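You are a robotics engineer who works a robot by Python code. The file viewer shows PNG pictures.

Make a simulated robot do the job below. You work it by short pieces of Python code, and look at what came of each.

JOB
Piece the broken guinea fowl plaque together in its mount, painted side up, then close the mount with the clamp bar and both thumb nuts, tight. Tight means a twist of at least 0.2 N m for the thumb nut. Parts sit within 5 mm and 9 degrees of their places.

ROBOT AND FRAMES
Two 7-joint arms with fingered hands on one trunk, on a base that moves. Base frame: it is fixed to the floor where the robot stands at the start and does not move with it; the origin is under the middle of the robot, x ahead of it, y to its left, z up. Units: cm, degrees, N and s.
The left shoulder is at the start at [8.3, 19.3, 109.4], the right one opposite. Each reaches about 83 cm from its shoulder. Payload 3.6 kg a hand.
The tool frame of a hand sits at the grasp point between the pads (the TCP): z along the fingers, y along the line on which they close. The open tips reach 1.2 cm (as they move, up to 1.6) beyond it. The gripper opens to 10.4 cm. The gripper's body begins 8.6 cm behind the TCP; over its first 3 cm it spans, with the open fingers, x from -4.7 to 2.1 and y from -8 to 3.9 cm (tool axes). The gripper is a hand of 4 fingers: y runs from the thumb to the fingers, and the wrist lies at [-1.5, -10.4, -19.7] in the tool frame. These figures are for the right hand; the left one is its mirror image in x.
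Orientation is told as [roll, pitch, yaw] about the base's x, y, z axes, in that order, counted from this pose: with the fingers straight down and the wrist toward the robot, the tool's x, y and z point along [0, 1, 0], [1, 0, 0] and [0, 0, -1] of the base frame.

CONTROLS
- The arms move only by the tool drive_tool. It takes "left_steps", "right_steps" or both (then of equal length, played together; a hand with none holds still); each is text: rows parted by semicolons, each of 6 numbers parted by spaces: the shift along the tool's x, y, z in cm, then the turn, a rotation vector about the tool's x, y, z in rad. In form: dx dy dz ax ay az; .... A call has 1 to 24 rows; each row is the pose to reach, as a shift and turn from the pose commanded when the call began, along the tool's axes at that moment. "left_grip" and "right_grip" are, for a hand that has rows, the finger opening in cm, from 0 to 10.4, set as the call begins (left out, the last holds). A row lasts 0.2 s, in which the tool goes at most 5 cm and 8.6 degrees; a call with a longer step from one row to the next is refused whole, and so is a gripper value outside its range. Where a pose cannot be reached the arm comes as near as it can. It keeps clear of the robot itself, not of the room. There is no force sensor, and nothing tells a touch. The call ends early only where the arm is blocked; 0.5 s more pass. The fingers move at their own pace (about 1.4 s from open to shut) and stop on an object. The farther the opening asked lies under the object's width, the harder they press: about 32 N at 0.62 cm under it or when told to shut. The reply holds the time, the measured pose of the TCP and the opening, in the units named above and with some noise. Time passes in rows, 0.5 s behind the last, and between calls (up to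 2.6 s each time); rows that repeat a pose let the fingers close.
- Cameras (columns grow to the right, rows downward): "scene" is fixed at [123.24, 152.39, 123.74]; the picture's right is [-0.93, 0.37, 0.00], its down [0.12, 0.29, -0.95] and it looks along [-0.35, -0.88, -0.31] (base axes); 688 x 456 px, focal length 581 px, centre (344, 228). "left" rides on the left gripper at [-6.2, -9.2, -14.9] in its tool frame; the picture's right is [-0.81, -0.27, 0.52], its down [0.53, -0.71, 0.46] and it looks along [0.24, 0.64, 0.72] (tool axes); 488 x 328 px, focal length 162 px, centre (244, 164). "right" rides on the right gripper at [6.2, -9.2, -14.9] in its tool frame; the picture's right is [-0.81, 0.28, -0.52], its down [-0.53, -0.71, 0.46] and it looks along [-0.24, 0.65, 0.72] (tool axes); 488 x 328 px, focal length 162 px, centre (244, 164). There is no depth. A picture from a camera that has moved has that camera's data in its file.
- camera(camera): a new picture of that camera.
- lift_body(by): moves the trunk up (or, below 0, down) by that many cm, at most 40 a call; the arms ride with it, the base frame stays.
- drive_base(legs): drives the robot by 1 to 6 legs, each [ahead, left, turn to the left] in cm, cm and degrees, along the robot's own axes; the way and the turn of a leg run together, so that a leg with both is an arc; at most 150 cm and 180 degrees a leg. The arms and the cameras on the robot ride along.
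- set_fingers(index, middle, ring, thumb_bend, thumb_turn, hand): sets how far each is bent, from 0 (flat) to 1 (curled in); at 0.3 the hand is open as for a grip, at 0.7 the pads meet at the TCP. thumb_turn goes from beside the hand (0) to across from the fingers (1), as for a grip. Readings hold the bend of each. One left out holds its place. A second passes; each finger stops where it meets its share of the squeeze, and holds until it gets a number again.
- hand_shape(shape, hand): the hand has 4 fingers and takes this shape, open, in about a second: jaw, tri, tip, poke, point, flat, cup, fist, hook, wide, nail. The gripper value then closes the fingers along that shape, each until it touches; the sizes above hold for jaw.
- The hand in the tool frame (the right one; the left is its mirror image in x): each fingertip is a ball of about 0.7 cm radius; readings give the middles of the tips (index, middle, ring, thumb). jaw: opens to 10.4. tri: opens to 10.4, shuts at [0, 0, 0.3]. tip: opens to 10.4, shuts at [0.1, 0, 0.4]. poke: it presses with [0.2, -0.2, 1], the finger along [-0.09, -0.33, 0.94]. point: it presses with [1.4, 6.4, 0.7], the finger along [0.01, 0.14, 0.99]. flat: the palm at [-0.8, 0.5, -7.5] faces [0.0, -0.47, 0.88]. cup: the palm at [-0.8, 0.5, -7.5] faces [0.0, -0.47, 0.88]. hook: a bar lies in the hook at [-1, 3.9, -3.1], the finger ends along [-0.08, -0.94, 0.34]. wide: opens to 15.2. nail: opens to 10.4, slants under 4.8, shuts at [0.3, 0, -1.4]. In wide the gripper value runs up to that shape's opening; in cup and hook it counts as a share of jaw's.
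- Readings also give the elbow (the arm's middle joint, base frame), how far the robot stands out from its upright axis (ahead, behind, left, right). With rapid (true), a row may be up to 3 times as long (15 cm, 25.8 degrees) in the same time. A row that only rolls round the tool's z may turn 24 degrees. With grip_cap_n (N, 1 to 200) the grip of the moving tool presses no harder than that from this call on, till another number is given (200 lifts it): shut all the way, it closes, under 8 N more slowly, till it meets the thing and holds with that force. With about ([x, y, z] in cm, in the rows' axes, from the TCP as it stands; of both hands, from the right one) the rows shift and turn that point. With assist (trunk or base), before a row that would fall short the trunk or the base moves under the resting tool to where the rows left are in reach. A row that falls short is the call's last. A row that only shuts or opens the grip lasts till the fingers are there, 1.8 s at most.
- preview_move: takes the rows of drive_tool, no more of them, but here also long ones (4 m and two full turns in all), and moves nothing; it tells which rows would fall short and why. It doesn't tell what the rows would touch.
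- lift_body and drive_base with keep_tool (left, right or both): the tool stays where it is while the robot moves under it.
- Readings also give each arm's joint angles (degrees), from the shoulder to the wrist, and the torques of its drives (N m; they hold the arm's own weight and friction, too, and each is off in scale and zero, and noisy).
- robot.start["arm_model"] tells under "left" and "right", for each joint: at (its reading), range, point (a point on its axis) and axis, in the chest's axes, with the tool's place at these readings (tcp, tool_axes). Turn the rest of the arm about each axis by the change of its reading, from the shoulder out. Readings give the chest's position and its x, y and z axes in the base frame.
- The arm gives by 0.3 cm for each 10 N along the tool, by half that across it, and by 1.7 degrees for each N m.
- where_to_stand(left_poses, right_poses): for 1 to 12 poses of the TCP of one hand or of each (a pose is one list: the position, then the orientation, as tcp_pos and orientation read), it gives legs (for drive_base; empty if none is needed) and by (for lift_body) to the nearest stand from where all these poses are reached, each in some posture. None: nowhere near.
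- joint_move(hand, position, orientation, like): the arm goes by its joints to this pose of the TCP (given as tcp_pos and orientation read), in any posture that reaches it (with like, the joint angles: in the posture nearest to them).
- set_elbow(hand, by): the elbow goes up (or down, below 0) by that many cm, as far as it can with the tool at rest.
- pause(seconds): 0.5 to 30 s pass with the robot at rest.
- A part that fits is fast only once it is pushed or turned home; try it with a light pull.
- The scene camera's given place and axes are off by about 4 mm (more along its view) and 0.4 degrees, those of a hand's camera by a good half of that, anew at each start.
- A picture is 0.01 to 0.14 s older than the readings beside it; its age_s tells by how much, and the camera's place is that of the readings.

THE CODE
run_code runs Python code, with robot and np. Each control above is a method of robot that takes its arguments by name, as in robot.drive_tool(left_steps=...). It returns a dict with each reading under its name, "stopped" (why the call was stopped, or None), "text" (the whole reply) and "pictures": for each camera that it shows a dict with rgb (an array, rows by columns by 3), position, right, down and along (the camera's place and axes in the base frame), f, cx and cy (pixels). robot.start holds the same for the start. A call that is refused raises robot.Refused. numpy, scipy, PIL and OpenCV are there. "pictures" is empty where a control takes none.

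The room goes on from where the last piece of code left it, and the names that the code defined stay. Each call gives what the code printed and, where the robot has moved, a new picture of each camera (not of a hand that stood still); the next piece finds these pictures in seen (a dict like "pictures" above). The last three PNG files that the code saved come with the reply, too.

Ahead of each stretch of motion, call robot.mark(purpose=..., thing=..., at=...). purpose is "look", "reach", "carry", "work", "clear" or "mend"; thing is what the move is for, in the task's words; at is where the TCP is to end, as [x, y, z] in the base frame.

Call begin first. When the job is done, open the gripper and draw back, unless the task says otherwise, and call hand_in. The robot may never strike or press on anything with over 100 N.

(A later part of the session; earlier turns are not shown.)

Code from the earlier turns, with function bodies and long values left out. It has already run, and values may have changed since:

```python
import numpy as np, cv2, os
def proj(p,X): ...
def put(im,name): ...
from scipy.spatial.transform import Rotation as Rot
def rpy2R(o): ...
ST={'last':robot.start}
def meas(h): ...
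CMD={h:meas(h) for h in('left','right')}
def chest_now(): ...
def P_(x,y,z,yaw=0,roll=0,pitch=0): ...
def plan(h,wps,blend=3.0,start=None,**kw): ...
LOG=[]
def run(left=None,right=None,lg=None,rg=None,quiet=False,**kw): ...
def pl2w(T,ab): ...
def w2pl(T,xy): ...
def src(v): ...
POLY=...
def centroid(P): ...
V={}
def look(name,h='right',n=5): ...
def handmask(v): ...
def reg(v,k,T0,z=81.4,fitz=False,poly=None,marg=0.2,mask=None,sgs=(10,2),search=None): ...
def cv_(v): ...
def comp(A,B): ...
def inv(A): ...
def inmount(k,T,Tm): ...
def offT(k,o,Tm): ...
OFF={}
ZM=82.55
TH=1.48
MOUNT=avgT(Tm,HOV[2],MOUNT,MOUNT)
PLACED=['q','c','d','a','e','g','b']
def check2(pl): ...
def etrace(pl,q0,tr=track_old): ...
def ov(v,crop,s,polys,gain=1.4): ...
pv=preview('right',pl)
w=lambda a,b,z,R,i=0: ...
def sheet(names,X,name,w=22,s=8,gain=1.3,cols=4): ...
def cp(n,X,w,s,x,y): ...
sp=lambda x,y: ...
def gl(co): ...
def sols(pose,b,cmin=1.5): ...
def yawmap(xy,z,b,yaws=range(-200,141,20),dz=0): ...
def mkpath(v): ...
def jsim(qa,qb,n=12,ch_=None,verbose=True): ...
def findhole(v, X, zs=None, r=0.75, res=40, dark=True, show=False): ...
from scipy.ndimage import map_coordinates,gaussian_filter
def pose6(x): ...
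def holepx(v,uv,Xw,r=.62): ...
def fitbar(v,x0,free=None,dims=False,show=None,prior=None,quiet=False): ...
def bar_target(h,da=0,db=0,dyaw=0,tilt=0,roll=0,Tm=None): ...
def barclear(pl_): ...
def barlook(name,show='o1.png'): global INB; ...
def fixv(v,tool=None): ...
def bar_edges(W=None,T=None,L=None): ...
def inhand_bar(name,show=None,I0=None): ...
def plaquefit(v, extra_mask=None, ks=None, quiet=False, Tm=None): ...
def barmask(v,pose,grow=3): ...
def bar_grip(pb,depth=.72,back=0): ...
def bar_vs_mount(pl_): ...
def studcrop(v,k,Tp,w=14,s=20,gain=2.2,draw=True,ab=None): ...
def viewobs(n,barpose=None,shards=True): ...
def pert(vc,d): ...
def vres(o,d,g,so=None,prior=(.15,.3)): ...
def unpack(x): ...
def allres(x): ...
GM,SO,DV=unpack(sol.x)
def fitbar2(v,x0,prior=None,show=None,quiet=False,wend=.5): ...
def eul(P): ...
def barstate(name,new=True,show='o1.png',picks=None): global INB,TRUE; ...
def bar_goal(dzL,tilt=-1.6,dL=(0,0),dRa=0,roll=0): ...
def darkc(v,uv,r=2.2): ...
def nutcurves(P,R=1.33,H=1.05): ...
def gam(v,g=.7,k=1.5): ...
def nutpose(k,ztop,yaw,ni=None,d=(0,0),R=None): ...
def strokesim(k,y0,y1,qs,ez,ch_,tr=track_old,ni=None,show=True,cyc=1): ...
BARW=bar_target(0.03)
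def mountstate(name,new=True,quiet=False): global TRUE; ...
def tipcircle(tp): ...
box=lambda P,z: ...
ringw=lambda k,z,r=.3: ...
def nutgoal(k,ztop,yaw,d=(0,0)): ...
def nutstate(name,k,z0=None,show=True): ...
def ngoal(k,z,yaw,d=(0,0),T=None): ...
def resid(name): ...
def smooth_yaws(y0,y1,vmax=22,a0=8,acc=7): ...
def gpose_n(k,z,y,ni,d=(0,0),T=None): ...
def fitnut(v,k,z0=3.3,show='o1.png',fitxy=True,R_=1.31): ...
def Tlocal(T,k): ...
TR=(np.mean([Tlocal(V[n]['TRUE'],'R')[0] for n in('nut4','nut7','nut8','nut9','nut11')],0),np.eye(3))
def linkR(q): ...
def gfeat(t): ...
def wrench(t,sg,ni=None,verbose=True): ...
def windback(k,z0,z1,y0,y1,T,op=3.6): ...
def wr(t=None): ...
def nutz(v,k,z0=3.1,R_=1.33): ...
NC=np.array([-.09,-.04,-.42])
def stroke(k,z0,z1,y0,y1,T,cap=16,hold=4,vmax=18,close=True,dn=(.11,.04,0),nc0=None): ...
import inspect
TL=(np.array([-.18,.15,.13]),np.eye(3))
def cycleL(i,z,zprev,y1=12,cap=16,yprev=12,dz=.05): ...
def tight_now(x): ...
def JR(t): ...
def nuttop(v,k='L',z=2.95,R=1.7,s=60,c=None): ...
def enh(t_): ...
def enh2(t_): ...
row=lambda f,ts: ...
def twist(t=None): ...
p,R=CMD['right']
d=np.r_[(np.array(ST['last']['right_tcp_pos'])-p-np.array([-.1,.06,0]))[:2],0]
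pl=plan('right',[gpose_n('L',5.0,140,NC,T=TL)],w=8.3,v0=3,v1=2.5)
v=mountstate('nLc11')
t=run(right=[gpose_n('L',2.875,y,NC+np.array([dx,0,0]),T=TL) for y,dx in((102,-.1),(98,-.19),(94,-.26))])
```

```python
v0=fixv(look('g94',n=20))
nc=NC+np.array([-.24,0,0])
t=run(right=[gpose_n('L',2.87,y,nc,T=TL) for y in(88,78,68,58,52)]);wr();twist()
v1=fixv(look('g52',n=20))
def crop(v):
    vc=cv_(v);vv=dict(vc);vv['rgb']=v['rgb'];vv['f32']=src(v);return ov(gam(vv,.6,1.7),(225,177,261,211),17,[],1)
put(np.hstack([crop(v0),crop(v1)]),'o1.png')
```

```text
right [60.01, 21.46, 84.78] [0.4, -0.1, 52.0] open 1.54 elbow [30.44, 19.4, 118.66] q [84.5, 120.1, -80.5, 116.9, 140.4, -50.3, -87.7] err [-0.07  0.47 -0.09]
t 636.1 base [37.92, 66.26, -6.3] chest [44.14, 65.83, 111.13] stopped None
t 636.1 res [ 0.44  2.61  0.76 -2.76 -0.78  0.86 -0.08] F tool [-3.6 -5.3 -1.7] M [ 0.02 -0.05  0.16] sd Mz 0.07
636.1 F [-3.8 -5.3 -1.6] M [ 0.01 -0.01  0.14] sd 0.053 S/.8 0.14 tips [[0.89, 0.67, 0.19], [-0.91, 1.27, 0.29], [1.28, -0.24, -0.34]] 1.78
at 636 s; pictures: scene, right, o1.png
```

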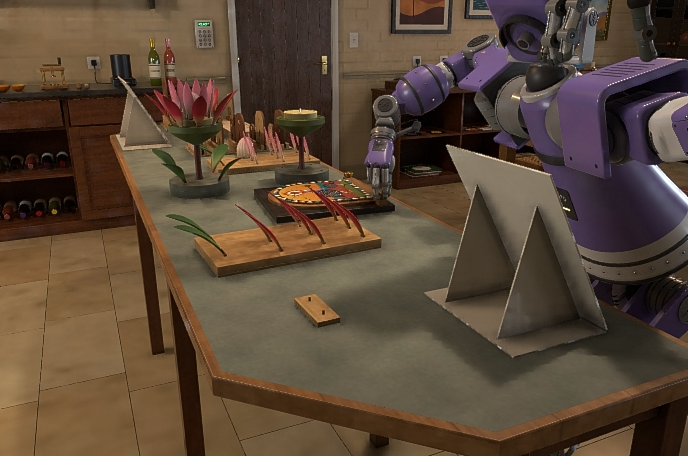

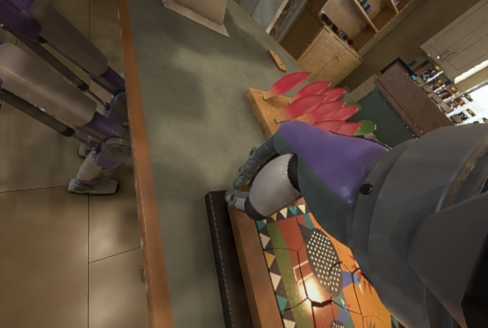

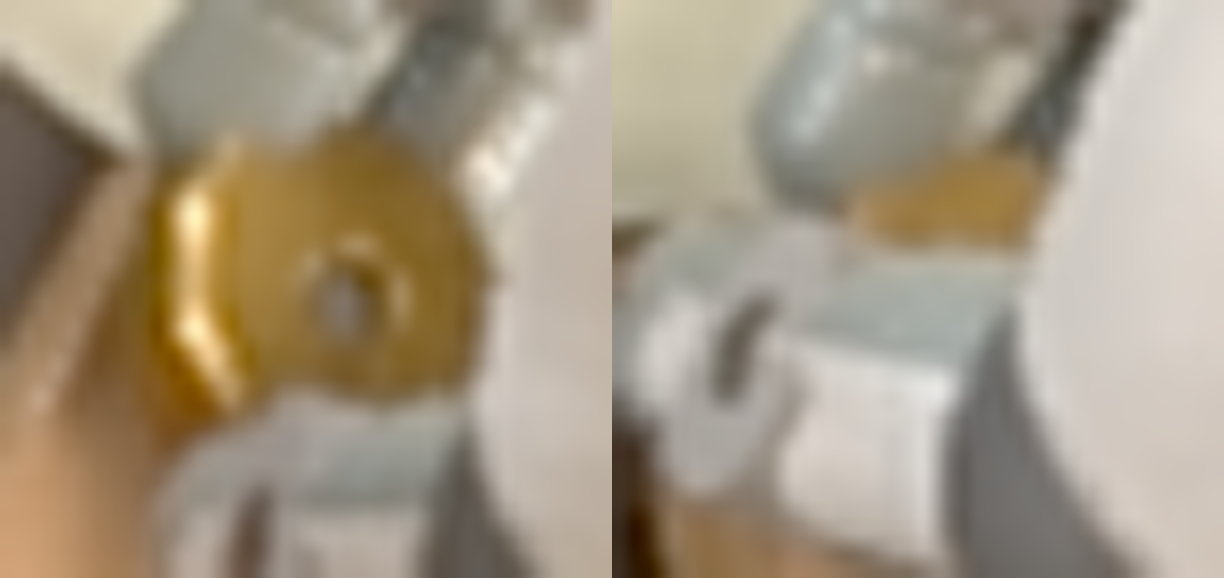

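```python
p,R=CMD['right'];d=np.r_[(np.array(ST['last']['right_tcp_pos'])-p-np.array([-.1,.06,0]))[:2],0];print(d)
nc=NC+np.array([0,.22,0])
robot.mark(purpose='mend',thing='second thumb nut (thumb slid off)',at=list(gpose_n('L',2.85,120,nc,T=TL)[0].round(1)))
t=run(right=[(p+d*.9+[0,0,.15],R),(p+d*1.2+[0,0,1.1],R),(p+d*1.1+[0,0,2.1],R)],quiet=True);twist()
pl=plan('right',[gpose_n('L',5.0,95,nc,T=TL),gpose_n('L',2.85,120,nc,T=TL)],blend=1.5,w=8.3,v0=3,v1=1.5)
print([(round(float(a[0][2]-ZM),2)) for a in pl])
t=run(right=pl,rg=3.8);twist()
v=mountstate('nLc12');fitnut(v,'L',z0=2.9,show='o1.png')
```

```text
[0.03 0.41 0.  ]
637.2 F [ 0.3 -0.8 -0.5] M [-0.    0.01 -0.04] sd 0.053 S/.8 -0.03 tips [[0.79, 0.95, 0.42], [-0.97, -0.67, -0.37], [0.87, 0.22, -0.23]] 1.27
[4.42, 4.43, 4.44, 4.44, 4.45, 4.22, 3.56, 3.01, 2.59, 2.3]
right [60.11, 20.68, 84.88] [0.0, -0.2, 119.8] open 3.64 elbow [38.85, 15.46, 112.31] q [82.8, 99.3, -65.6, 104.2, 123.6, -94.1, -123.7] err [-0.22  0.13  0.03]
t 639.6 base [37.92, 66.25, -6.3] chest [44.2, 65.72, 111.03] stopped None
639.6 F [ 0.1 -0.2  0.9] M [-0.03 -0.01  0.05] sd 0.052 S/.8 0.03 tips [[0.91, 2.58, 0.43], [-0.9, 2.57, 0.41], [0.02, -2.7, 0.25]] 2.72
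cam corr [ 0.07  0.12  0.05  0.59  0.69 -0.47] {'ro': 25, 'bl': 23} ['e', 'h', 'j', 'f', 'l'] rms 1.76
hole px [243.47 192.75] -> top z on the stud axis 2.78 miss px 1.51
in tool [ 0.11  0.15 -0.32]
at 640 s; pictures: scene, right, o1.png
```

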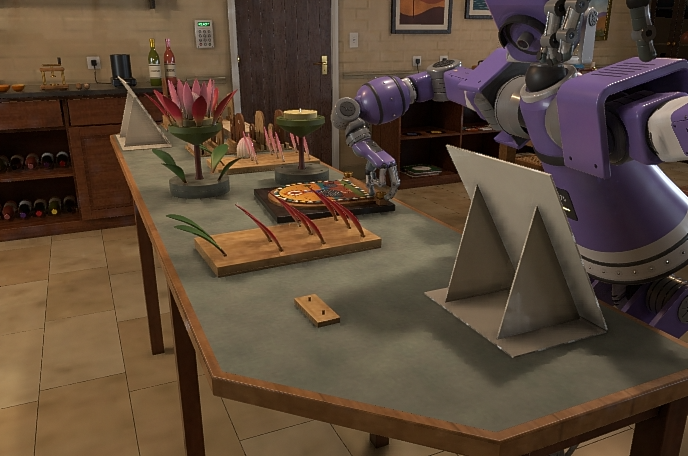

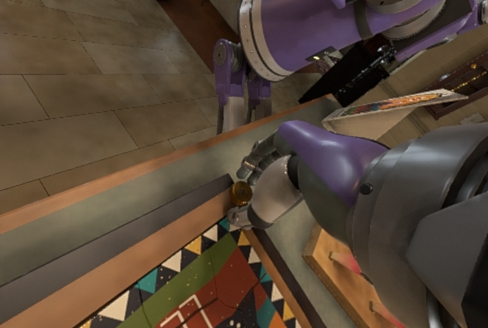

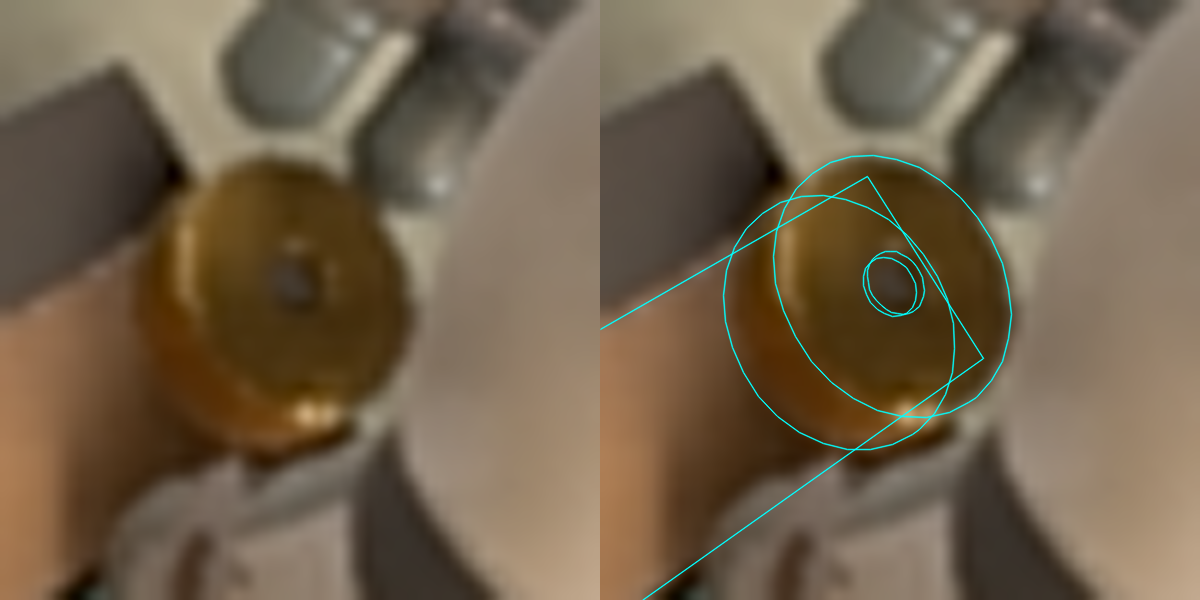

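```python
v=V['nLc12'];vc=cv_(v);mk=barmask(v,BARW,5);cv2.circle(mk,(243,195),17,1,-1)
hm0=barmask;barmask=lambda *a:mk
try: o=viewobs('nLc12',BARW)
finally: barmask=hm0
for j,uv in o['S'].items():
    c=centroid(POLY[j])+np.array(OFF[j][:2])+SO[j];print(j,(proj(vc,np.r_[pl2w(MOUNT,c),ZM+TH])-uv).round(2))
print(vres(o,np.zeros(6),GM,SO).round(1))
vv=dict(vc);vv['rgb']=v['rgb'];vv['f32']=src(v)
cs=[box(BARW,0),ringw('L',2.88,1.33)]+[[np.r_[pl2w(offT(j,OFF[j],MOUNT),p_),ZM+TH] for p_ in POLY[j]] for j in 'ehjfl']
put(np.vstack([ov(gam(vv,.7,1.4),(90,160,330,328),5,c_,1) for c_ in([],cs)]),'o1.png')
```

```text
e [ 0.37 -1.76]
h [ 1.3  -5.33]
j [ 1.65 -2.95]
f [ 4.6  -6.03]
l [ 2.23 -4.82]
[ -3.5  -3.3  -3.6  -3.3  -3.3  -3.1  -3.   -3.   -2.8  -2.8  -2.6  -2.6  -2.6  -2.3  -2.4  -2.   -2.2  -1.9  -1.8  -1.8  -1.8  -1.7  -1.5  -1.6  -1.6  -3.3  -3.4  -3.5
  -3.3  -2.9  -3.1  -2.9  -2.8  -3.   -2.7  -2.6  -2.9  -2.4  -2.2  -2.5  -2.   -2.   -2.   -1.7  -1.6  -1.6  -1.2  -1.4   2.5 -11.8   8.7 -35.5  11.  -19.7  30.7 -40.2
  14.8 -32.1   0.    0.    0.    0.    0.    0. ]
at 640 s; pictures: o1.png
```

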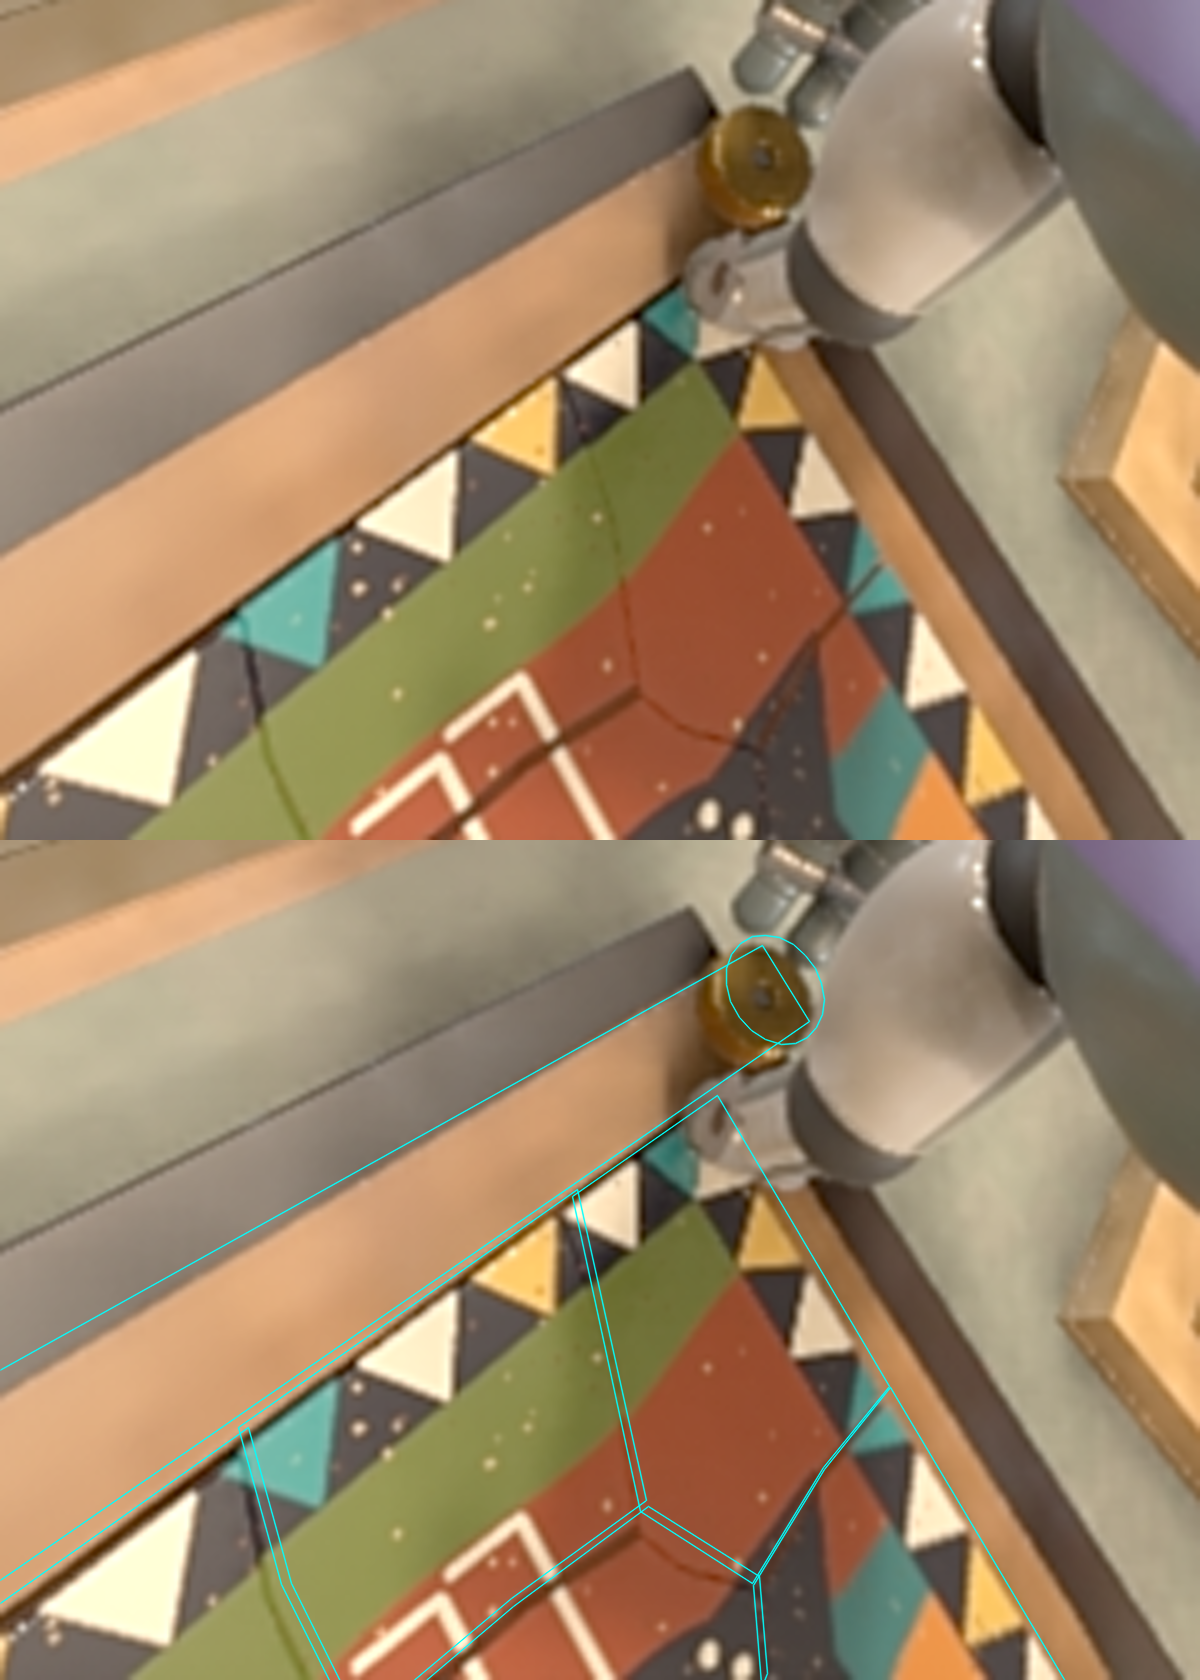

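```python
robot.mark(purpose='work',thing='second thumb nut',at=list(gpose_n('L',2.85,95,nc,T=TL)[0].round(1)))
t=run(right=[gpose_n('L',2.85,120,nc,T=TL)]*4,rg=1.5,grip_cap_n=28,quiet=True);print(t['right_opening']);twist()
tp=np.array(t['right_fingertips'])
if abs(tp[0,1]-tp[1,1])<.35 and abs(tp[3,0])<.25:
    t=run(right=[gpose_n('L',2.85,y,nc,T=TL) for y in(114,106,98)]);wr();twist()
```

```text
1.9
641.5 F [-0.   0.2 -0.5] M [ 0.01 -0.01 -0.02] sd 0.052 S/.8 -0.03 tips [[0.92, 1.79, 0.45], [-0.88, 1.52, 0.43], [-0.01, -1.72, 0.25]] 1.83
right [60.13, 20.67, 84.87] [0.0, 0.0, 98.2] open 1.81 elbow [36.57, 16.07, 114.44] q [81.7, 105.4, -68.9, 105.1, 131.4, -81.7, -113.4] err [-0.12  0.11  0.02]
t 643.4 base [37.92, 66.24, -6.3] chest [44.21, 65.68, 111.03] stopped None
t 643.4 res [ 0.82  0.09  0.23  0.32  0.61 -0.27  0.11] F tool [ 0.4  1.5 -2.5] M [-0.07 -0.04  0.11] sd Mz 0.07
643.4 F [ 0.3  1.6 -2.6] M [-0.04 -0.01  0.1 ] sd 0.052 S/.8 0.07 tips [[0.96, 1.66, 0.46], [-0.89, 1.5, 0.3], [-0.29, -1.58, 0.07]] 1.75
at 643 s; pictures: scene, right
```

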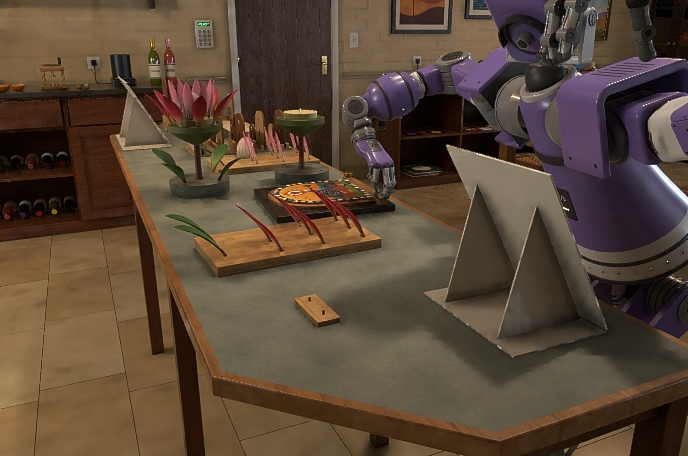

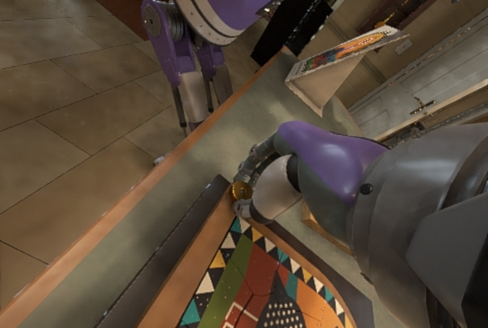

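```python
windback('L',2.85,2.62,98,122,TL,op=3.2) if False else None
nc=NC+np.array([.03,.17,0])
t=run(right=[gpose_n('L',z,y,nc,T=TL) for z,y in[(2.85,98),(2.8,103),(2.72,111),(2.65,118),(2.62,122)]],rg=3.2,quiet=True);x=twist()
if x[2]<3:
    t=run(right=[gpose_n('L',2.62,122,nc,T=TL)]*4,rg=1.0,grip_cap_n=26,quiet=True);print(t['right_opening']);twist()
    tp=np.array(t['right_fingertips'])
    if abs(tp[0,1]-tp[1,1])<.35 and abs(tp[3,0])<.25:
        t=run(right=[gpose_n('L',2.62,y,nc,T=TL) for y in(116,108,100)]);wr();twist()
```

```text
646.3 F [0.4 1.1 2.9] M [ 0.02 -0.01  0.  ] sd 0.052 S/.8 -0.01 tips [[0.85, 2.31, 0.4], [-0.84, 2.28, 0.31], [-0.01, -2.4, 0.28]] 2.42
1.93
647.7 F [-0.5  3.7  0.2] M [-0.03 -0.01  0.06] sd 0.052 S/.8 0.04 tips [[0.94, 1.71, 0.31], [-0.96, 1.42, 0.21], [-0.18, -1.66, 0.19]] 1.78
right [59.87, 20.63, 84.52] [0.6, -0.1, 101.1] open 1.59 elbow [36.78, 16.09, 113.83] q [83.5, 104.4, -70.2, 105.0, 129.8, -83.8, -114.3] err [-0.41  0.02 -0.1 ]
t 648.8 base [37.91, 66.25, -6.3] chest [44.15, 65.61, 111.04] stopped None
t 648.8 res [ 1.56 -1.77  1.93  0.58  1.34  1.65  0.16] F tool [-7.7  2.7 -0.7] M [ 0.06 -0.01  0.51] sd Mz 0.07
648.8 F [-7.8  2.6 -0.7] M [ 0.03 -0.    0.51] sd 0.052 S/.8 0.51 tips [[1.0, 1.39, 0.25], [-0.96, 1.42, 0.21], [-1.1, -1.57, 0.04]] 1.82
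at 649 s; pictures: scene, right
```

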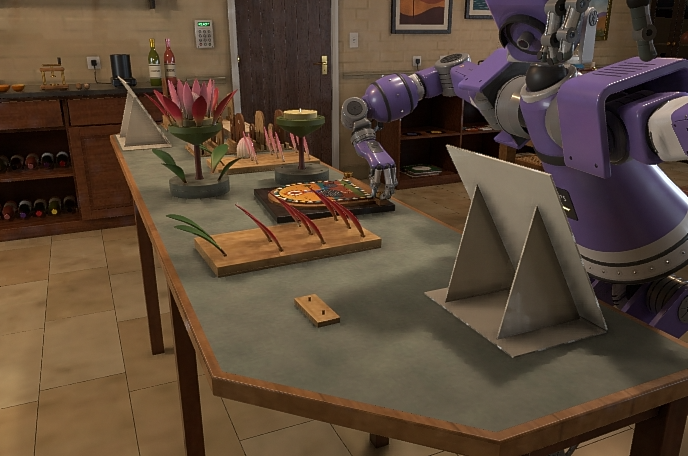

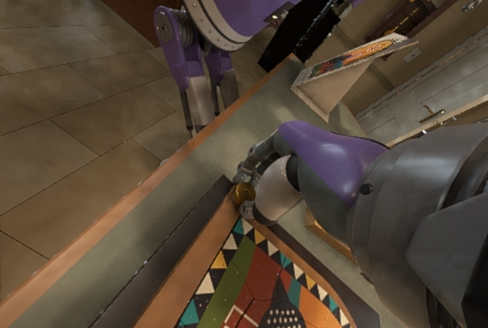

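```python
v=mountstate('nLc13');T=comp(TRUE,CMD['right']);Tm=meas('right')
print('TH',TH,GM,BARW);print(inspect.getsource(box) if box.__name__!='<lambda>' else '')
tp=np.array(ST['last']['right_fingertips'])
for nm,TT in(('vision',T),('reading',Tm)):
    W=TT[0]+tp[[0,1,3]]@TT[1].T;print(nm,np.c_[w2pl(MOUNT,W[:,:2]),W[:,2]-ZM].round(2).tolist())
print(w2pl(MOUNT,np.array(box(BARW,0))[:,:2]).round(2))
W=T[0]+tp[3]@T[1].T;vt=v['vt'];ball=[W+.7*(np.cos(a_)*vt['right']+np.sin(a_)*vt['down']) for a_ in np.arange(0,6.28,.2)]
put(np.hstack([ov(gam(vt,.6,1.6),(215,175,270,230),12,c_,1) for c_ in([],[ball,box(BARW,0),ringw('L',2.88,1.33),ringw('L',1.83,1.33)])]),'o1.png')
```

```text
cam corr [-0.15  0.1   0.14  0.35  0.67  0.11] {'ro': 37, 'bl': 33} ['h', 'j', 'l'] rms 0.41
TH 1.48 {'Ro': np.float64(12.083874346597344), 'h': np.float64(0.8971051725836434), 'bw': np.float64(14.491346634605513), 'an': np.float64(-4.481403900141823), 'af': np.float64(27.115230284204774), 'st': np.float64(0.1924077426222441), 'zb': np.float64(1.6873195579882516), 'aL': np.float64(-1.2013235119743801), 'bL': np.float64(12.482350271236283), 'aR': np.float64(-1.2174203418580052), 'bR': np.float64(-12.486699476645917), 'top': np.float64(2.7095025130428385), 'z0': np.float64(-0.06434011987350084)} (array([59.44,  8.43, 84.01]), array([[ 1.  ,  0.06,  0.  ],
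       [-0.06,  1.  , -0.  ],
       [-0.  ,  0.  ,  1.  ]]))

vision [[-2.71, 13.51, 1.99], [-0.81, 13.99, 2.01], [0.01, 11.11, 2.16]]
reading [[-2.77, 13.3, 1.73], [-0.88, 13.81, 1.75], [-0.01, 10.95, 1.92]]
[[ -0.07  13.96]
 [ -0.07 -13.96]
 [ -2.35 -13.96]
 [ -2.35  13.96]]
at 649 s; pictures: o1.png
```

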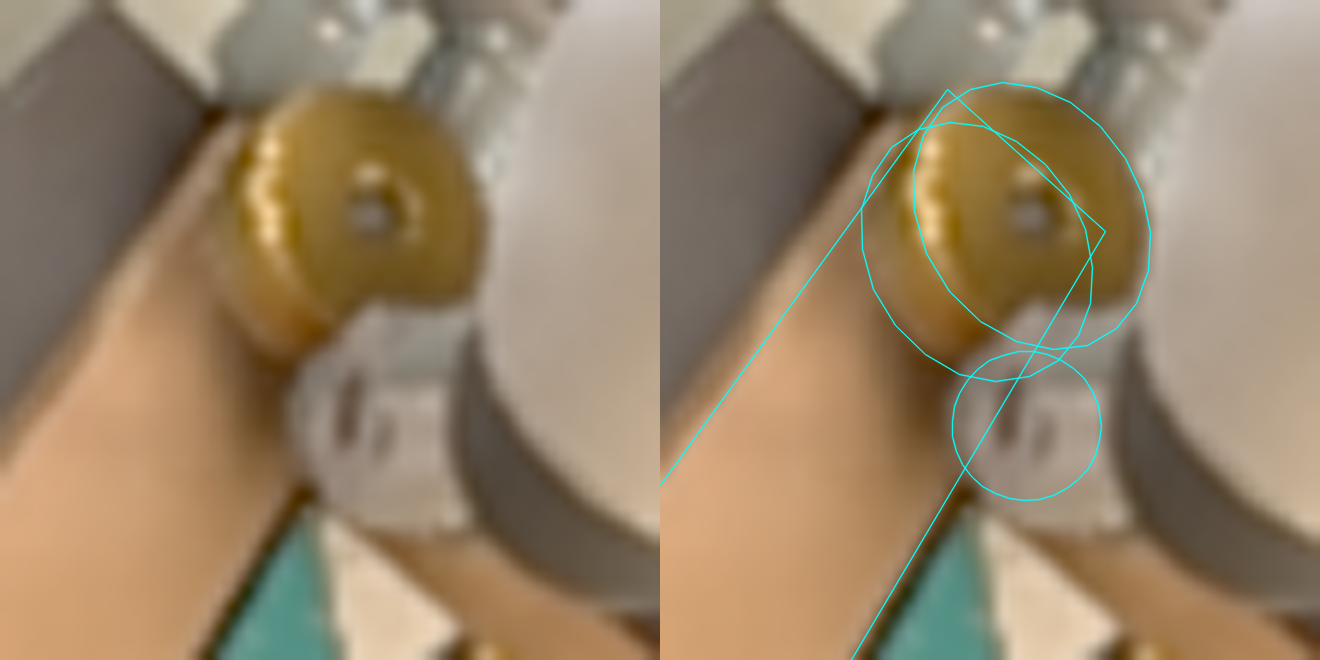

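```python
def tiltpose(k,z,y,ni,T,al=-5):
    R_=rpy2R([0,0,y])@Rot.from_euler('x',al,degrees=True).as_matrix();return comp(inv(T),nutpose(k,z,y,ni=ni,R=R_))
p,R=CMD['right']
first=[(p,R),(p+[0,0,.3],R)]
wps=[(p+[0,0,3.2],R),tiltpose('R',6.0,27,nc,TR),tiltpose('R',3.3,25,nc,TR)]
pl=first+plan('right',wps,start=first[-1],blend=2,v=4,v0=1,v1=.9)
ch=chest_now();print(len(pl));mn=check2(pl);etrace(pl,ST['last']['right_joint angles'])
tw=[tiltpose('R',2.78,y,nc,TR) for y in(25,20,15,10,5,0)];check2(pl+tw)
```

```text
15
ikerr 0.01 {'table': 5.4, 'mount': 1.8, 'A': 5.7, 'B': 23.0, 'petals': 9.9, 'card': 17.1} [107. 100. -96.  47. 151. -78. -97.] min|q6| 78.0
ikerr 0.0 {'table': 5.4, 'mount': 1.8, 'A': 5.7, 'B': 23.0, 'petals': 9.9, 'card': 17.1} [  86.  100.  -84.   47.  160.  -76. -101.] min|q6| 76.0
   0 [60. 21. 85.] [  84.  104.  -70.  105.  130.  -83. -114.] [ 37.  16. 114.] (17.1, 'mount', 1) 0.0
   3 [60. 19. 88.] [  85.  107.  -68.  102.  133.  -87. -112.] [ 36.  16. 115.] (17.1, 'card', 7) 0.0
   6 [60. 11. 88.] [  85.  109.  -72.   85.  141.  -84. -111.] [ 35.  17. 115.] (17.0, 'A', 0) 0.0
   9 [59.  4. 88.] [  86.  106.  -76.   67.  149.  -82. -106.] [ 36.  16. 114.] (15.4, 'A', 0) 0.0
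   12 [59. -3. 88.] [  86.  101.  -78.   48.  154.  -81. -100.] [ 38.  16. 112.] (15.0, 'A', 0) 0.0
   14 [59. -4. 85.] [  86.  100.  -84.   47.  160.  -76. -101.] [ 38.  15. 112.] (14.4, 'A', 0) 0.0
ikerr 0.01 {'table': 5.2, 'mount': 1.8, 'A': 5.5, 'B': 23.0, 'petals': 9.9, 'card': 17.1} [103. 112. -96.  71. 148. -50. -74.] min|q6| 50.0
ikerr 0.01 {'table': 5.2, 'mount': 1.8, 'A': 5.5, 'B': 23.0, 'petals': 9.9, 'card': 17.1} [ 87. 112. -90.  71. 163. -47. -82.] min|q6| 47.0
at 649 s; pictures: none, as the robot has not moved
```

```python
robot.mark(purpose='reach',thing='thumb nut (right)',at=list(tw[0][0].round(1)))
t=run(right=pl,rg=3.7);twist()
v=mountstate('nRchk');fitnut(v,'R',z0=2.9,show='o1.png');nutz(v,'R');print(Tlocal(TRUE,'R')[0])
ch=chest_now();check2(tw)
```

```text
right [58.77, -3.93, 85.44] [0.2, -5.0, 24.8] open 3.79 elbow [37.85, 15.42, 111.12] q [92.9, 100.5, -87.7, 47.9, 156.3, -76.3, -98.7] err [-0.06  0.23  0.07]
t 653.8 base [37.92, 66.25, -6.3] chest [44.16, 65.66, 110.55] stopped None
653.8 F [ 0.4 -0.4 -0.6] M [0.03 0.01 0.03] sd 0.054 S/.8 0.05 tips [[0.88, 2.61, 0.4], [-0.96, 2.52, 0.36], [0.0, -2.61, 0.33]] 2.67
cam corr [-0.34  0.72  0.11  0.07  0.05 -1.1 ] {'ro': 47, 'af': 9, 'bl': 48, 'ab': 54} ['a', 'e', 'b', 'k'] rms 0.47
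hole px [245.79 195.51] -> top z on the stud axis 2.98 miss px 0.85
in tool [-0.45  0.12 -0.05]
radii [0.95 0.95 0.95 0.95 0.98 1.02 1.06 1.1  1.15 1.18 1.19 1.19 1.18 1.17 1.17 1.18 1.19 1.19 1.18 1.17 1.16 1.14 1.14 1.13 1.13 1.14 1.15 1.16 1.18] top z 2.92
[-0.37  0.49  0.1 ]
ikerr 0.01 {'table': 5.2, 'mount': 1.8, 'A': 5.5, 'B': 23.0, 'petals': 28.2, 'card': 17.1} [103. 112. -95.  71. 148. -50. -73.] min|q6| 50.0
ikerr 0.02 {'table': 5.2, 'mount': 1.8, 'A': 5.5, 'B': 23.0, 'petals': 28.2, 'card': 17.1} [ 90. 112. -90.  71. 159. -48. -80.] min|q6| 48.0
at 654 s; pictures: scene, right, o1.png
```

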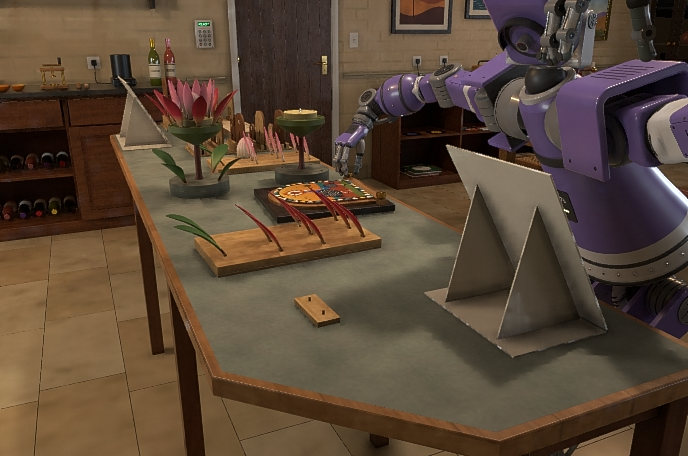

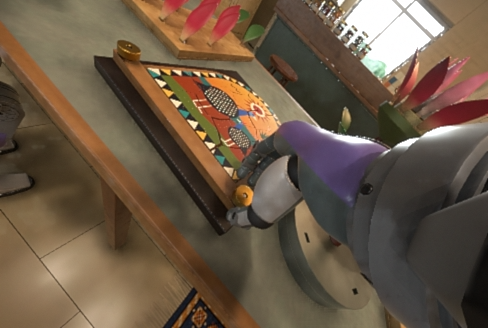

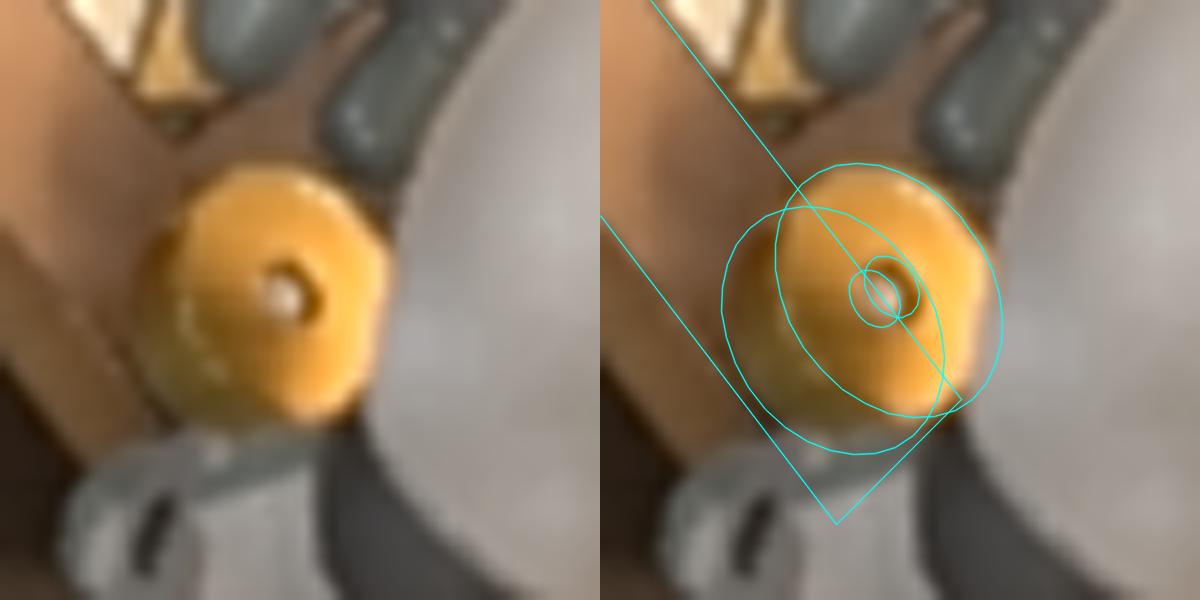

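```python
TR2=Tlocal(TRUE,'R')
robot.mark(purpose='work',thing='thumb nut (right)',at=list(tiltpose('R',2.78,3,nc,TR2)[0].round(1)))
t=run(right=[tiltpose('R',3.05,25,nc,TR2),tiltpose('R',2.78,25,nc,TR2)],quiet=True);x=twist()
if x[2]<3:
    t=run(right=[tiltpose('R',2.78,25,nc,TR2)]*4,rg=1.0,grip_cap_n=26,quiet=True);print(t['right_opening']);twist()
    tp=np.array(t['right_fingertips'])
    if abs(tp[0,1]-tp[1,1])<.35 and abs(tp[3,0])<.25:
        t=run(right=[tiltpose('R',2.78,y,nc,TR2) for y in(19,11,3)]);wr();twist()
```

```text
654.5 F [-0.2 -0.3  0.4] M [-0.04  0.    0.02] sd 0.054 S/.8 0.0 tips [[0.88, 2.61, 0.4], [-0.96, 2.52, 0.36], [0.0, -2.61, 0.33]] 2.67
2.03
656.6 F [ 1.1 -0.6 -2.1] M [-0.08 -0.01 -0.03] sd 0.054 S/.8 -0.07 tips [[0.86, 1.63, 0.29], [-0.74, 1.67, 0.39], [0.12, -1.7, 0.28]] 1.77
right [58.79, -4.2, 84.81] [0.5, -4.7, 3.2] open 1.73 elbow [32.6, 17.33, 112.15] q [103.1, 110.1, -95.9, 66.9, 150.0, -53.7, -77.5] err [-0.23  0.27  0.01]
t 657.7 base [37.92, 66.25, -6.3] chest [44.11, 65.61, 110.99] stopped None
t 657.7 res [ 1.34  1.3   1.31 -1.37  0.18  1.35 -0.05] F tool [-4.9  1.6 -1.1] M [-0.08 -0.06  0.18] sd Mz 0.08
657.7 F [-5.1  1.7 -1.1] M [-0.04 -0.01  0.16] sd 0.055 S/.8 0.13 tips [[0.89, 1.43, 0.24], [-0.74, 1.67, 0.39], [-0.53, -1.55, 0.24]] 1.69
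at 658 s; pictures: scene, right
```

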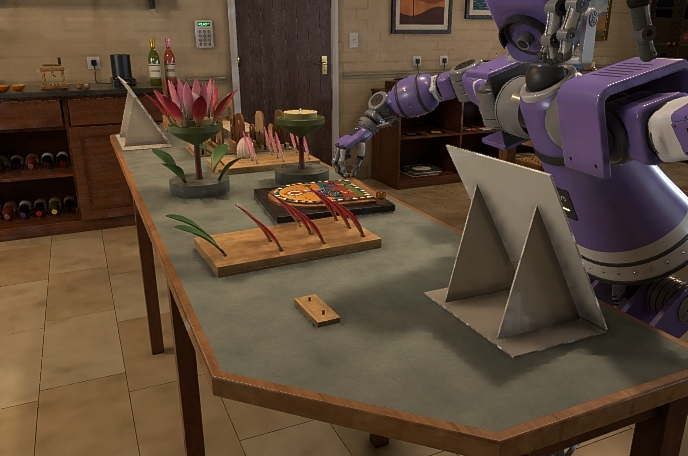

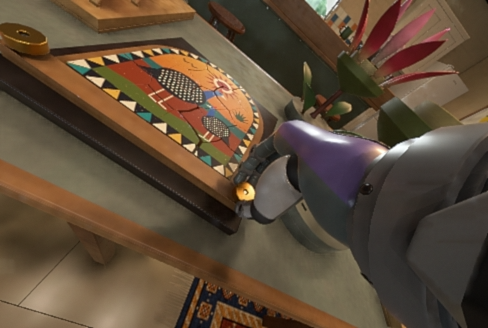

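```python
t=run(right=[tiltpose('R',2.78,y,nc,TR2) for y in(-2,-8,-13)]);wr();twist()
```

```text
right [58.93, -4.3, 84.79] [-0.1, -5.0, -12.5] open 1.67 elbow [30.18, 18.05, 113.6] q [101.3, 115.9, -94.7, 79.4, 141.8, -37.6, -57.6] err [-0.11  0.15 -0.01]
t 658.8 base [37.92, 66.24, -6.3] chest [44.13, 65.62, 110.89] stopped None
t 658.8 res [0.61 0.87 1.51 0.01 0.46 0.35 0.31] F tool [ 0.8  0.8 -3.6] M [ 0.01 -0.07  0.33] sd Mz 0.08
658.8 F [ 0.6  0.8 -3.5] M [ 0.01 -0.01  0.3 ] sd 0.056 S/.8 0.3 tips [[0.89, 1.43, 0.24], [-0.86, 1.56, 0.43], [-0.52, -1.51, 0.18]] 1.66
at 659 s; pictures: scene, right
```

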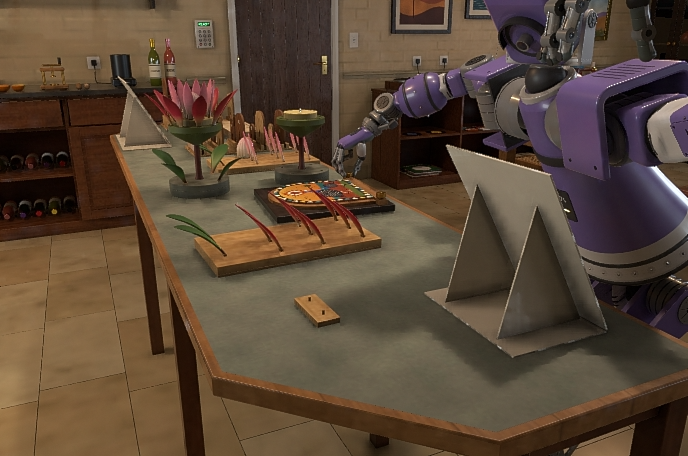

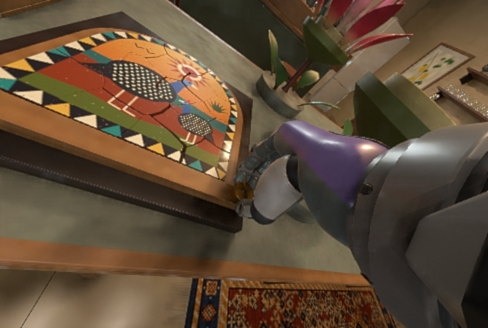

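```python
p,R=CMD['right'];ch=chest_now()
first=[(p,R),(p+[0,0,.3],R),(p+[0,0,1.5],R),(p+[0,0,3.2],R),(p+[-.3,.3,5],R)]
for goal in [P_(52,4,101,5),P_(54,6,100,15),P_(50,8,102,25)]:
    pl2=plan('right',[goal],start=first[-1]);print(goal[0],len(pl2));check2(first+pl2)
```

```text
[ 52.   4. 101.] 6
ikerr 0.02 {'table': 5.2, 'mount': 1.8, 'A': 4.9, 'B': 22.8, 'petals': 28.5, 'card': 17.1} [105. 132. -69.  92. 131. -73. -52.] min|q6| 37.0
ikerr 0.02 {'table': 5.2, 'mount': 1.8, 'A': 4.9, 'B': 22.8, 'petals': 28.5, 'card': 17.1} [ 95. 135. -69.  92. 140. -67. -58.] min|q6| 37.0
[ 54.   6. 100.] 6
ikerr 0.01 {'table': 5.2, 'mount': 1.8, 'A': 4.9, 'B': 22.8, 'petals': 28.5, 'card': 17.1} [106. 129. -70.  93. 131. -76. -57.] min|q6| 37.0
ikerr 0.01 {'table': 5.2, 'mount': 1.8, 'A': 4.9, 'B': 22.8, 'petals': 28.5, 'card': 17.1} [ 96. 132. -69.  93. 140. -70. -63.] min|q6| 37.0
[ 50.   8. 102.] 7
ikerr 0.01 {'table': 5.2, 'mount': 1.8, 'A': 4.9, 'B': 22.8, 'petals': 28.5, 'card': 17.1} [106. 133. -68.  93. 137. -85. -68.] min|q6| 37.0
ikerr 0.02 {'table': 5.2, 'mount': 1.8, 'A': 4.9, 'B': 22.8, 'petals': 28.5, 'card': 17.1} [ 99. 135. -68.  93. 142. -81. -72.] min|q6| 37.0
at 659 s; pictures: none, as the robot has not moved
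```

```python
goal=P_(54,6,100,15)
robot.mark(purpose='clear',thing='thumb nut (right)',at=[54,6,100])
run(right=first,rg=4.2,quiet=True)
t=run(right=plan('right',[goal]),rg=10.4,grip_cap_n=200)
v=mountstate('final1');vt=v['vt']
def topview(vt,z,a=(-6,29),b=(-16,16),s=30):
    A,B=np.meshgrid(np.arange(a[1],a[0],-1/s),np.arange(b[1],b[0],-1/s),indexing='ij')
    uv=proj(vt,np.c_[pl2w(MOUNT,np.c_[A.ravel(),B.ravel()]),np.full(A.size,ZM+z)]);im=src(v).astype(float)
    return np.clip(np.stack([map_coordinates(im[...,c_],[uv[:,1]-.5,uv[:,0]-.5],order=3).reshape(A.shape) for c_ in range(3)],-1),0,255)
put((255*(topview(vt,TH)/255)**.75).astype(np.uint8),'o1.png')
```

```text
right [53.87, 6.4, 100.06] [-0.2, 0.0, 15.0] open 10.2 elbow [24.38, 23.53, 118.9] q [97.0, 131.8, -68.8, 93.6, 138.9, -70.7, -62.0] err [-0.13  0.4   0.06]
t 663.4 base [37.92, 66.25, -6.3] chest [44.13, 65.66, 110.89] stopped None
cam corr [-0.25  0.59  0.07  0.1  -0.17 -0.89] {'ro': 60, 'af': 6, 'bl': 48, 'ab': 44} ['q', 'd', 'e', 'j', 'f', 'l'] rms 0.4
at 663 s; pictures: scene, right, o1.png
```

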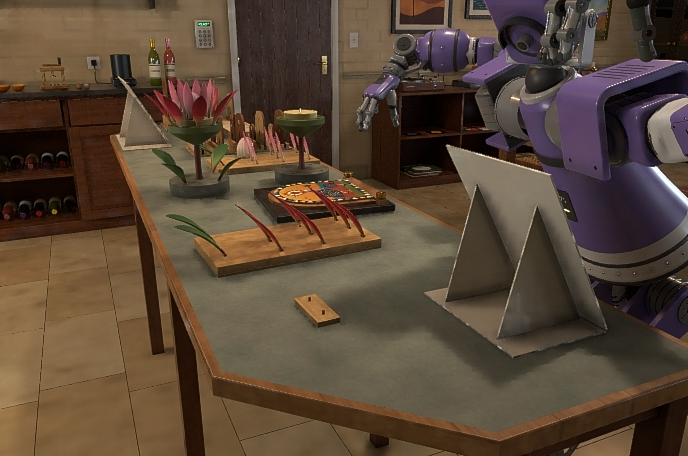

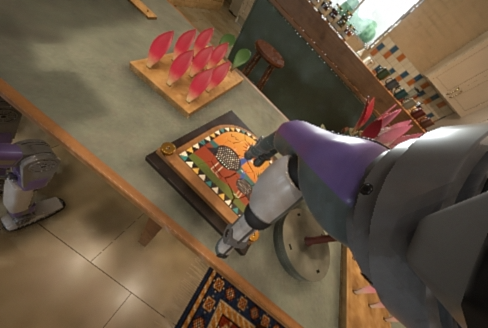

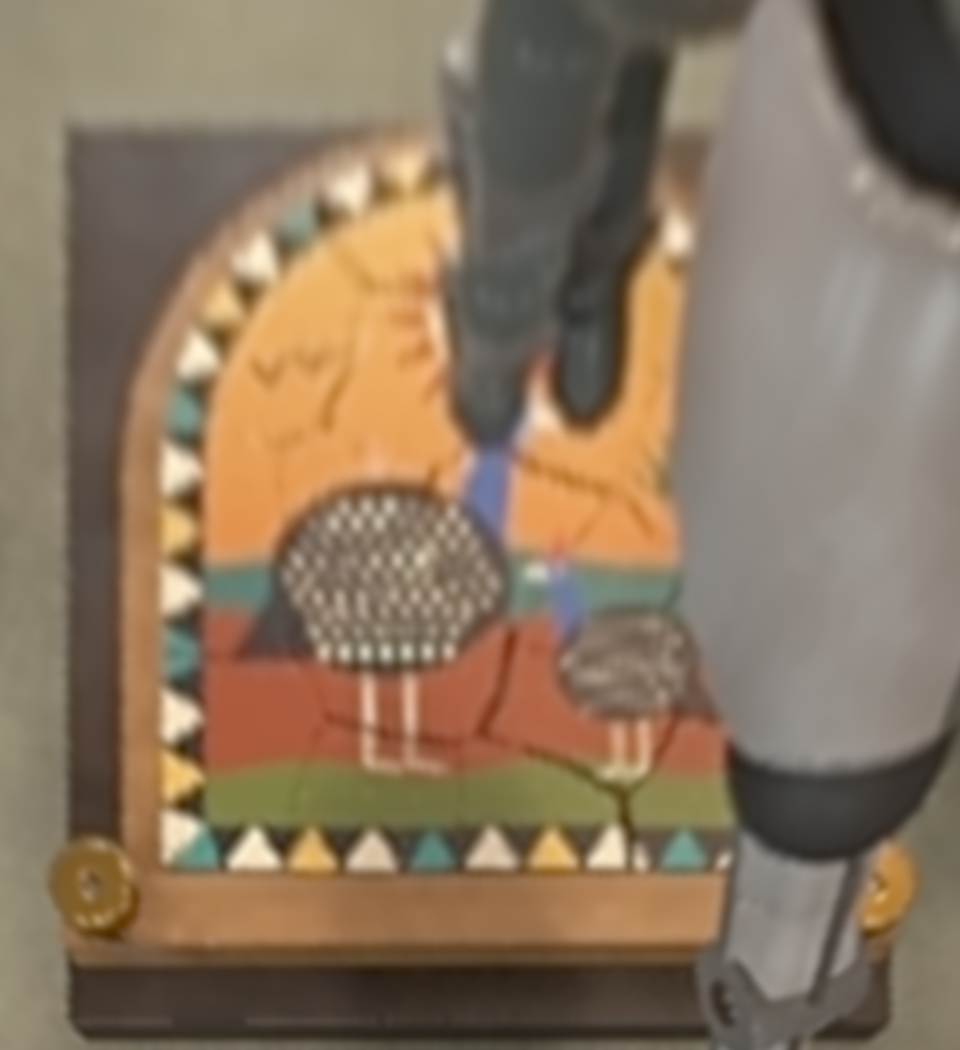

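```python
tl=[t_ for t_ in LOG if abs(t_.get('time',0)-658.8)<.06][-1]
pv=dict(tl['pictures']['right']);pv['h']='right';pv['tool']=(np.array(tl['right_tcp_pos']),rpy2R(tl['right_orientation']));pv['tips']=np.array(tl['right_fingertips'])
pv=fixv(pv,pv['tool']);V['last_full']=pv;v=mountstate('last_full',new=False);vt=v['vt'];hm=handmask(v)
for nm in('last_full','final1'):
    v=V[nm];vt=v['vt'];hm=handmask(v);print(nm)
    for j in PLACED:
        T,x,cc=reg(vt,j,offT(j,OFF[j],MOUNT),z=ZM+TH,mask=hm)
        if cc<.3: print('  ',j,np.round(inmount(j,T,MOUNT),2),'cc',round(cc,2),'was',np.round(OFF[j],2))
v=V['last_full'];put((255*(topview(v['vt'],TH)/255)**.75).astype(np.uint8),'o1.png')
s0=robot.start['pictures']['scene']['rgb'];s1=robot.camera(camera='scene')['pictures']['scene']['rgb']
up2=lambda a:cv2.resize(a[60:400,90:630],None,fx=2,fy=2,interpolation=cv2.INTER_CUBIC)
put(np.vstack([up2(s0),up2(s1)]),'o2.png')
```

```text
Traceback (most recent call last):
  File "code370", line 2, in <module>
    pv=dict(tl['pictures']['right']);pv['h']='right';pv['tool']=(np.array(tl['right_tcp_pos']),rpy2R(tl['right_orientation']));pv['tips']=np.array(tl['right_fingertips'])
            ~~~~~~~~~~~~~~^^^^^^^^^
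KeyError: 'right'
at 663 s; pictures: none, as the robot has not moved
```

```python
res={}
for nm in('nRchk','final1'):
    v=V[nm];vt=v['vt'];hm=handmask(v)
    for j in PLACED:
        try: T,x,cc=reg(vt,j,offT(j,OFF[j],MOUNT),z=ZM+TH,mask=hm)
        except Exception as e: continue
        if cc<.35: res.setdefault(j,[]).append((nm,np.round(inmount(j,T,MOUNT),2).tolist(),round(float(cc),2)))
for j in PLACED: print(j,'was',np.round(OFF[j],2),res.get(j))
v=V['nRchk'];put((255*(topview(v['vt'],TH)/255)**.75).astype(np.uint8),'o1.png')
s0=robot.start['pictures']['scene']['rgb'];s1=robot.camera(camera='scene')['pictures']['scene']['rgb']
up2=lambda a:cv2.resize(a[60:400,90:630],None,fx=2,fy=2,interpolation=cv2.INTER_CUBIC)
put(np.vstack([up2(s0),up2(s1)]),'o2.png')
```

```text
q was [0.1  0.03 0.  ] [('nRchk', [0.11, -0.03, -0.16], 0.14), ('final1', [0.14, 0.01, -0.2], 0.11)]
c was [ 0.04 -0.05  0.5 ] [('nRchk', [0.11, -0.19, 1.42], 0.14)]
d was [0.1  0.12 2.  ] [('nRchk', [0.0, 0.03, -0.01], 0.13), ('final1', [0.1, 0.07, -0.45], 0.11)]
a was [-0.02  0.1   1.5 ] [('nRchk', [0.02, 0.08, 1.27], 0.13), ('final1', [0.18, -0.09, 10.71], 0.35)]
e was [0.14 0.03 0.  ] [('nRchk', [0.1, 0.02, 0.15], 0.09), ('final1', [0.2, 0.07, -0.01], 0.08)]
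g was [ 0.1  -0.14 -0.2 ] [('nRchk', [0.13, -0.2, 0.5], 0.12)]
b was [ 0.1  -0.03  0.  ] [('nRchk', [0.07, -0.05, -3.5], 0.08)]
o was [0.06 0.1  0.8 ] None
m was [-0.06  0.02  0.9 ] [('nRchk', [-0.04, 0.01, 0.41], 0.17), ('final1', [-0.01, 0.02, 0.53], 0.25)]
i was [ 0.15 -0.04  2.3 ] [('nRchk', [0.13, -0.03, 3.1], 0.27), ('final1', [0.1, -0.03, 3.26], 0.25)]
n was [ 0.2  -0.06 -0.9 ] None
h was [0.15 0.18 0.4 ] [('nRchk', [0.13, 0.17, 0.63], 0.22), ('final1', [0.13, 0.2, 0.75], 0.27)]
p was [ 0.23 -0.06  2.2 ] [('nRchk', [0.21, -0.11, 2.26], 0.14), ('final1', [0.26, -0.11, 1.59], 0.23)]
j was [ 0.1   0.03 -0.1 ] [('nRchk', [0.01, 0.04, 0.03], 0.04), ('final1', [0.08, 0.06, -0.1], 0.04)]
f was [0.15 0.28 0.2 ] [('nRchk', [0.13, 0.27, 0.31], 0.02), ('final1', [0.13, 0.26, 0.17], 0.03)]
l was [0.05 0.18 0.2 ] [('nRchk', [0.01, 0.18, -0.42], 0.03), ('final1', [0.03, 0.19, 0.12], 0.06)]
k was [ 0.08 -0.08 -0.4 ] [('nRchk', [0.05, -0.06, -0.01], 0.03), ('final1', [0.03, -0.11, -2.61], 0.17)]
at 663 s; pictures: o1.png, o2.png
```

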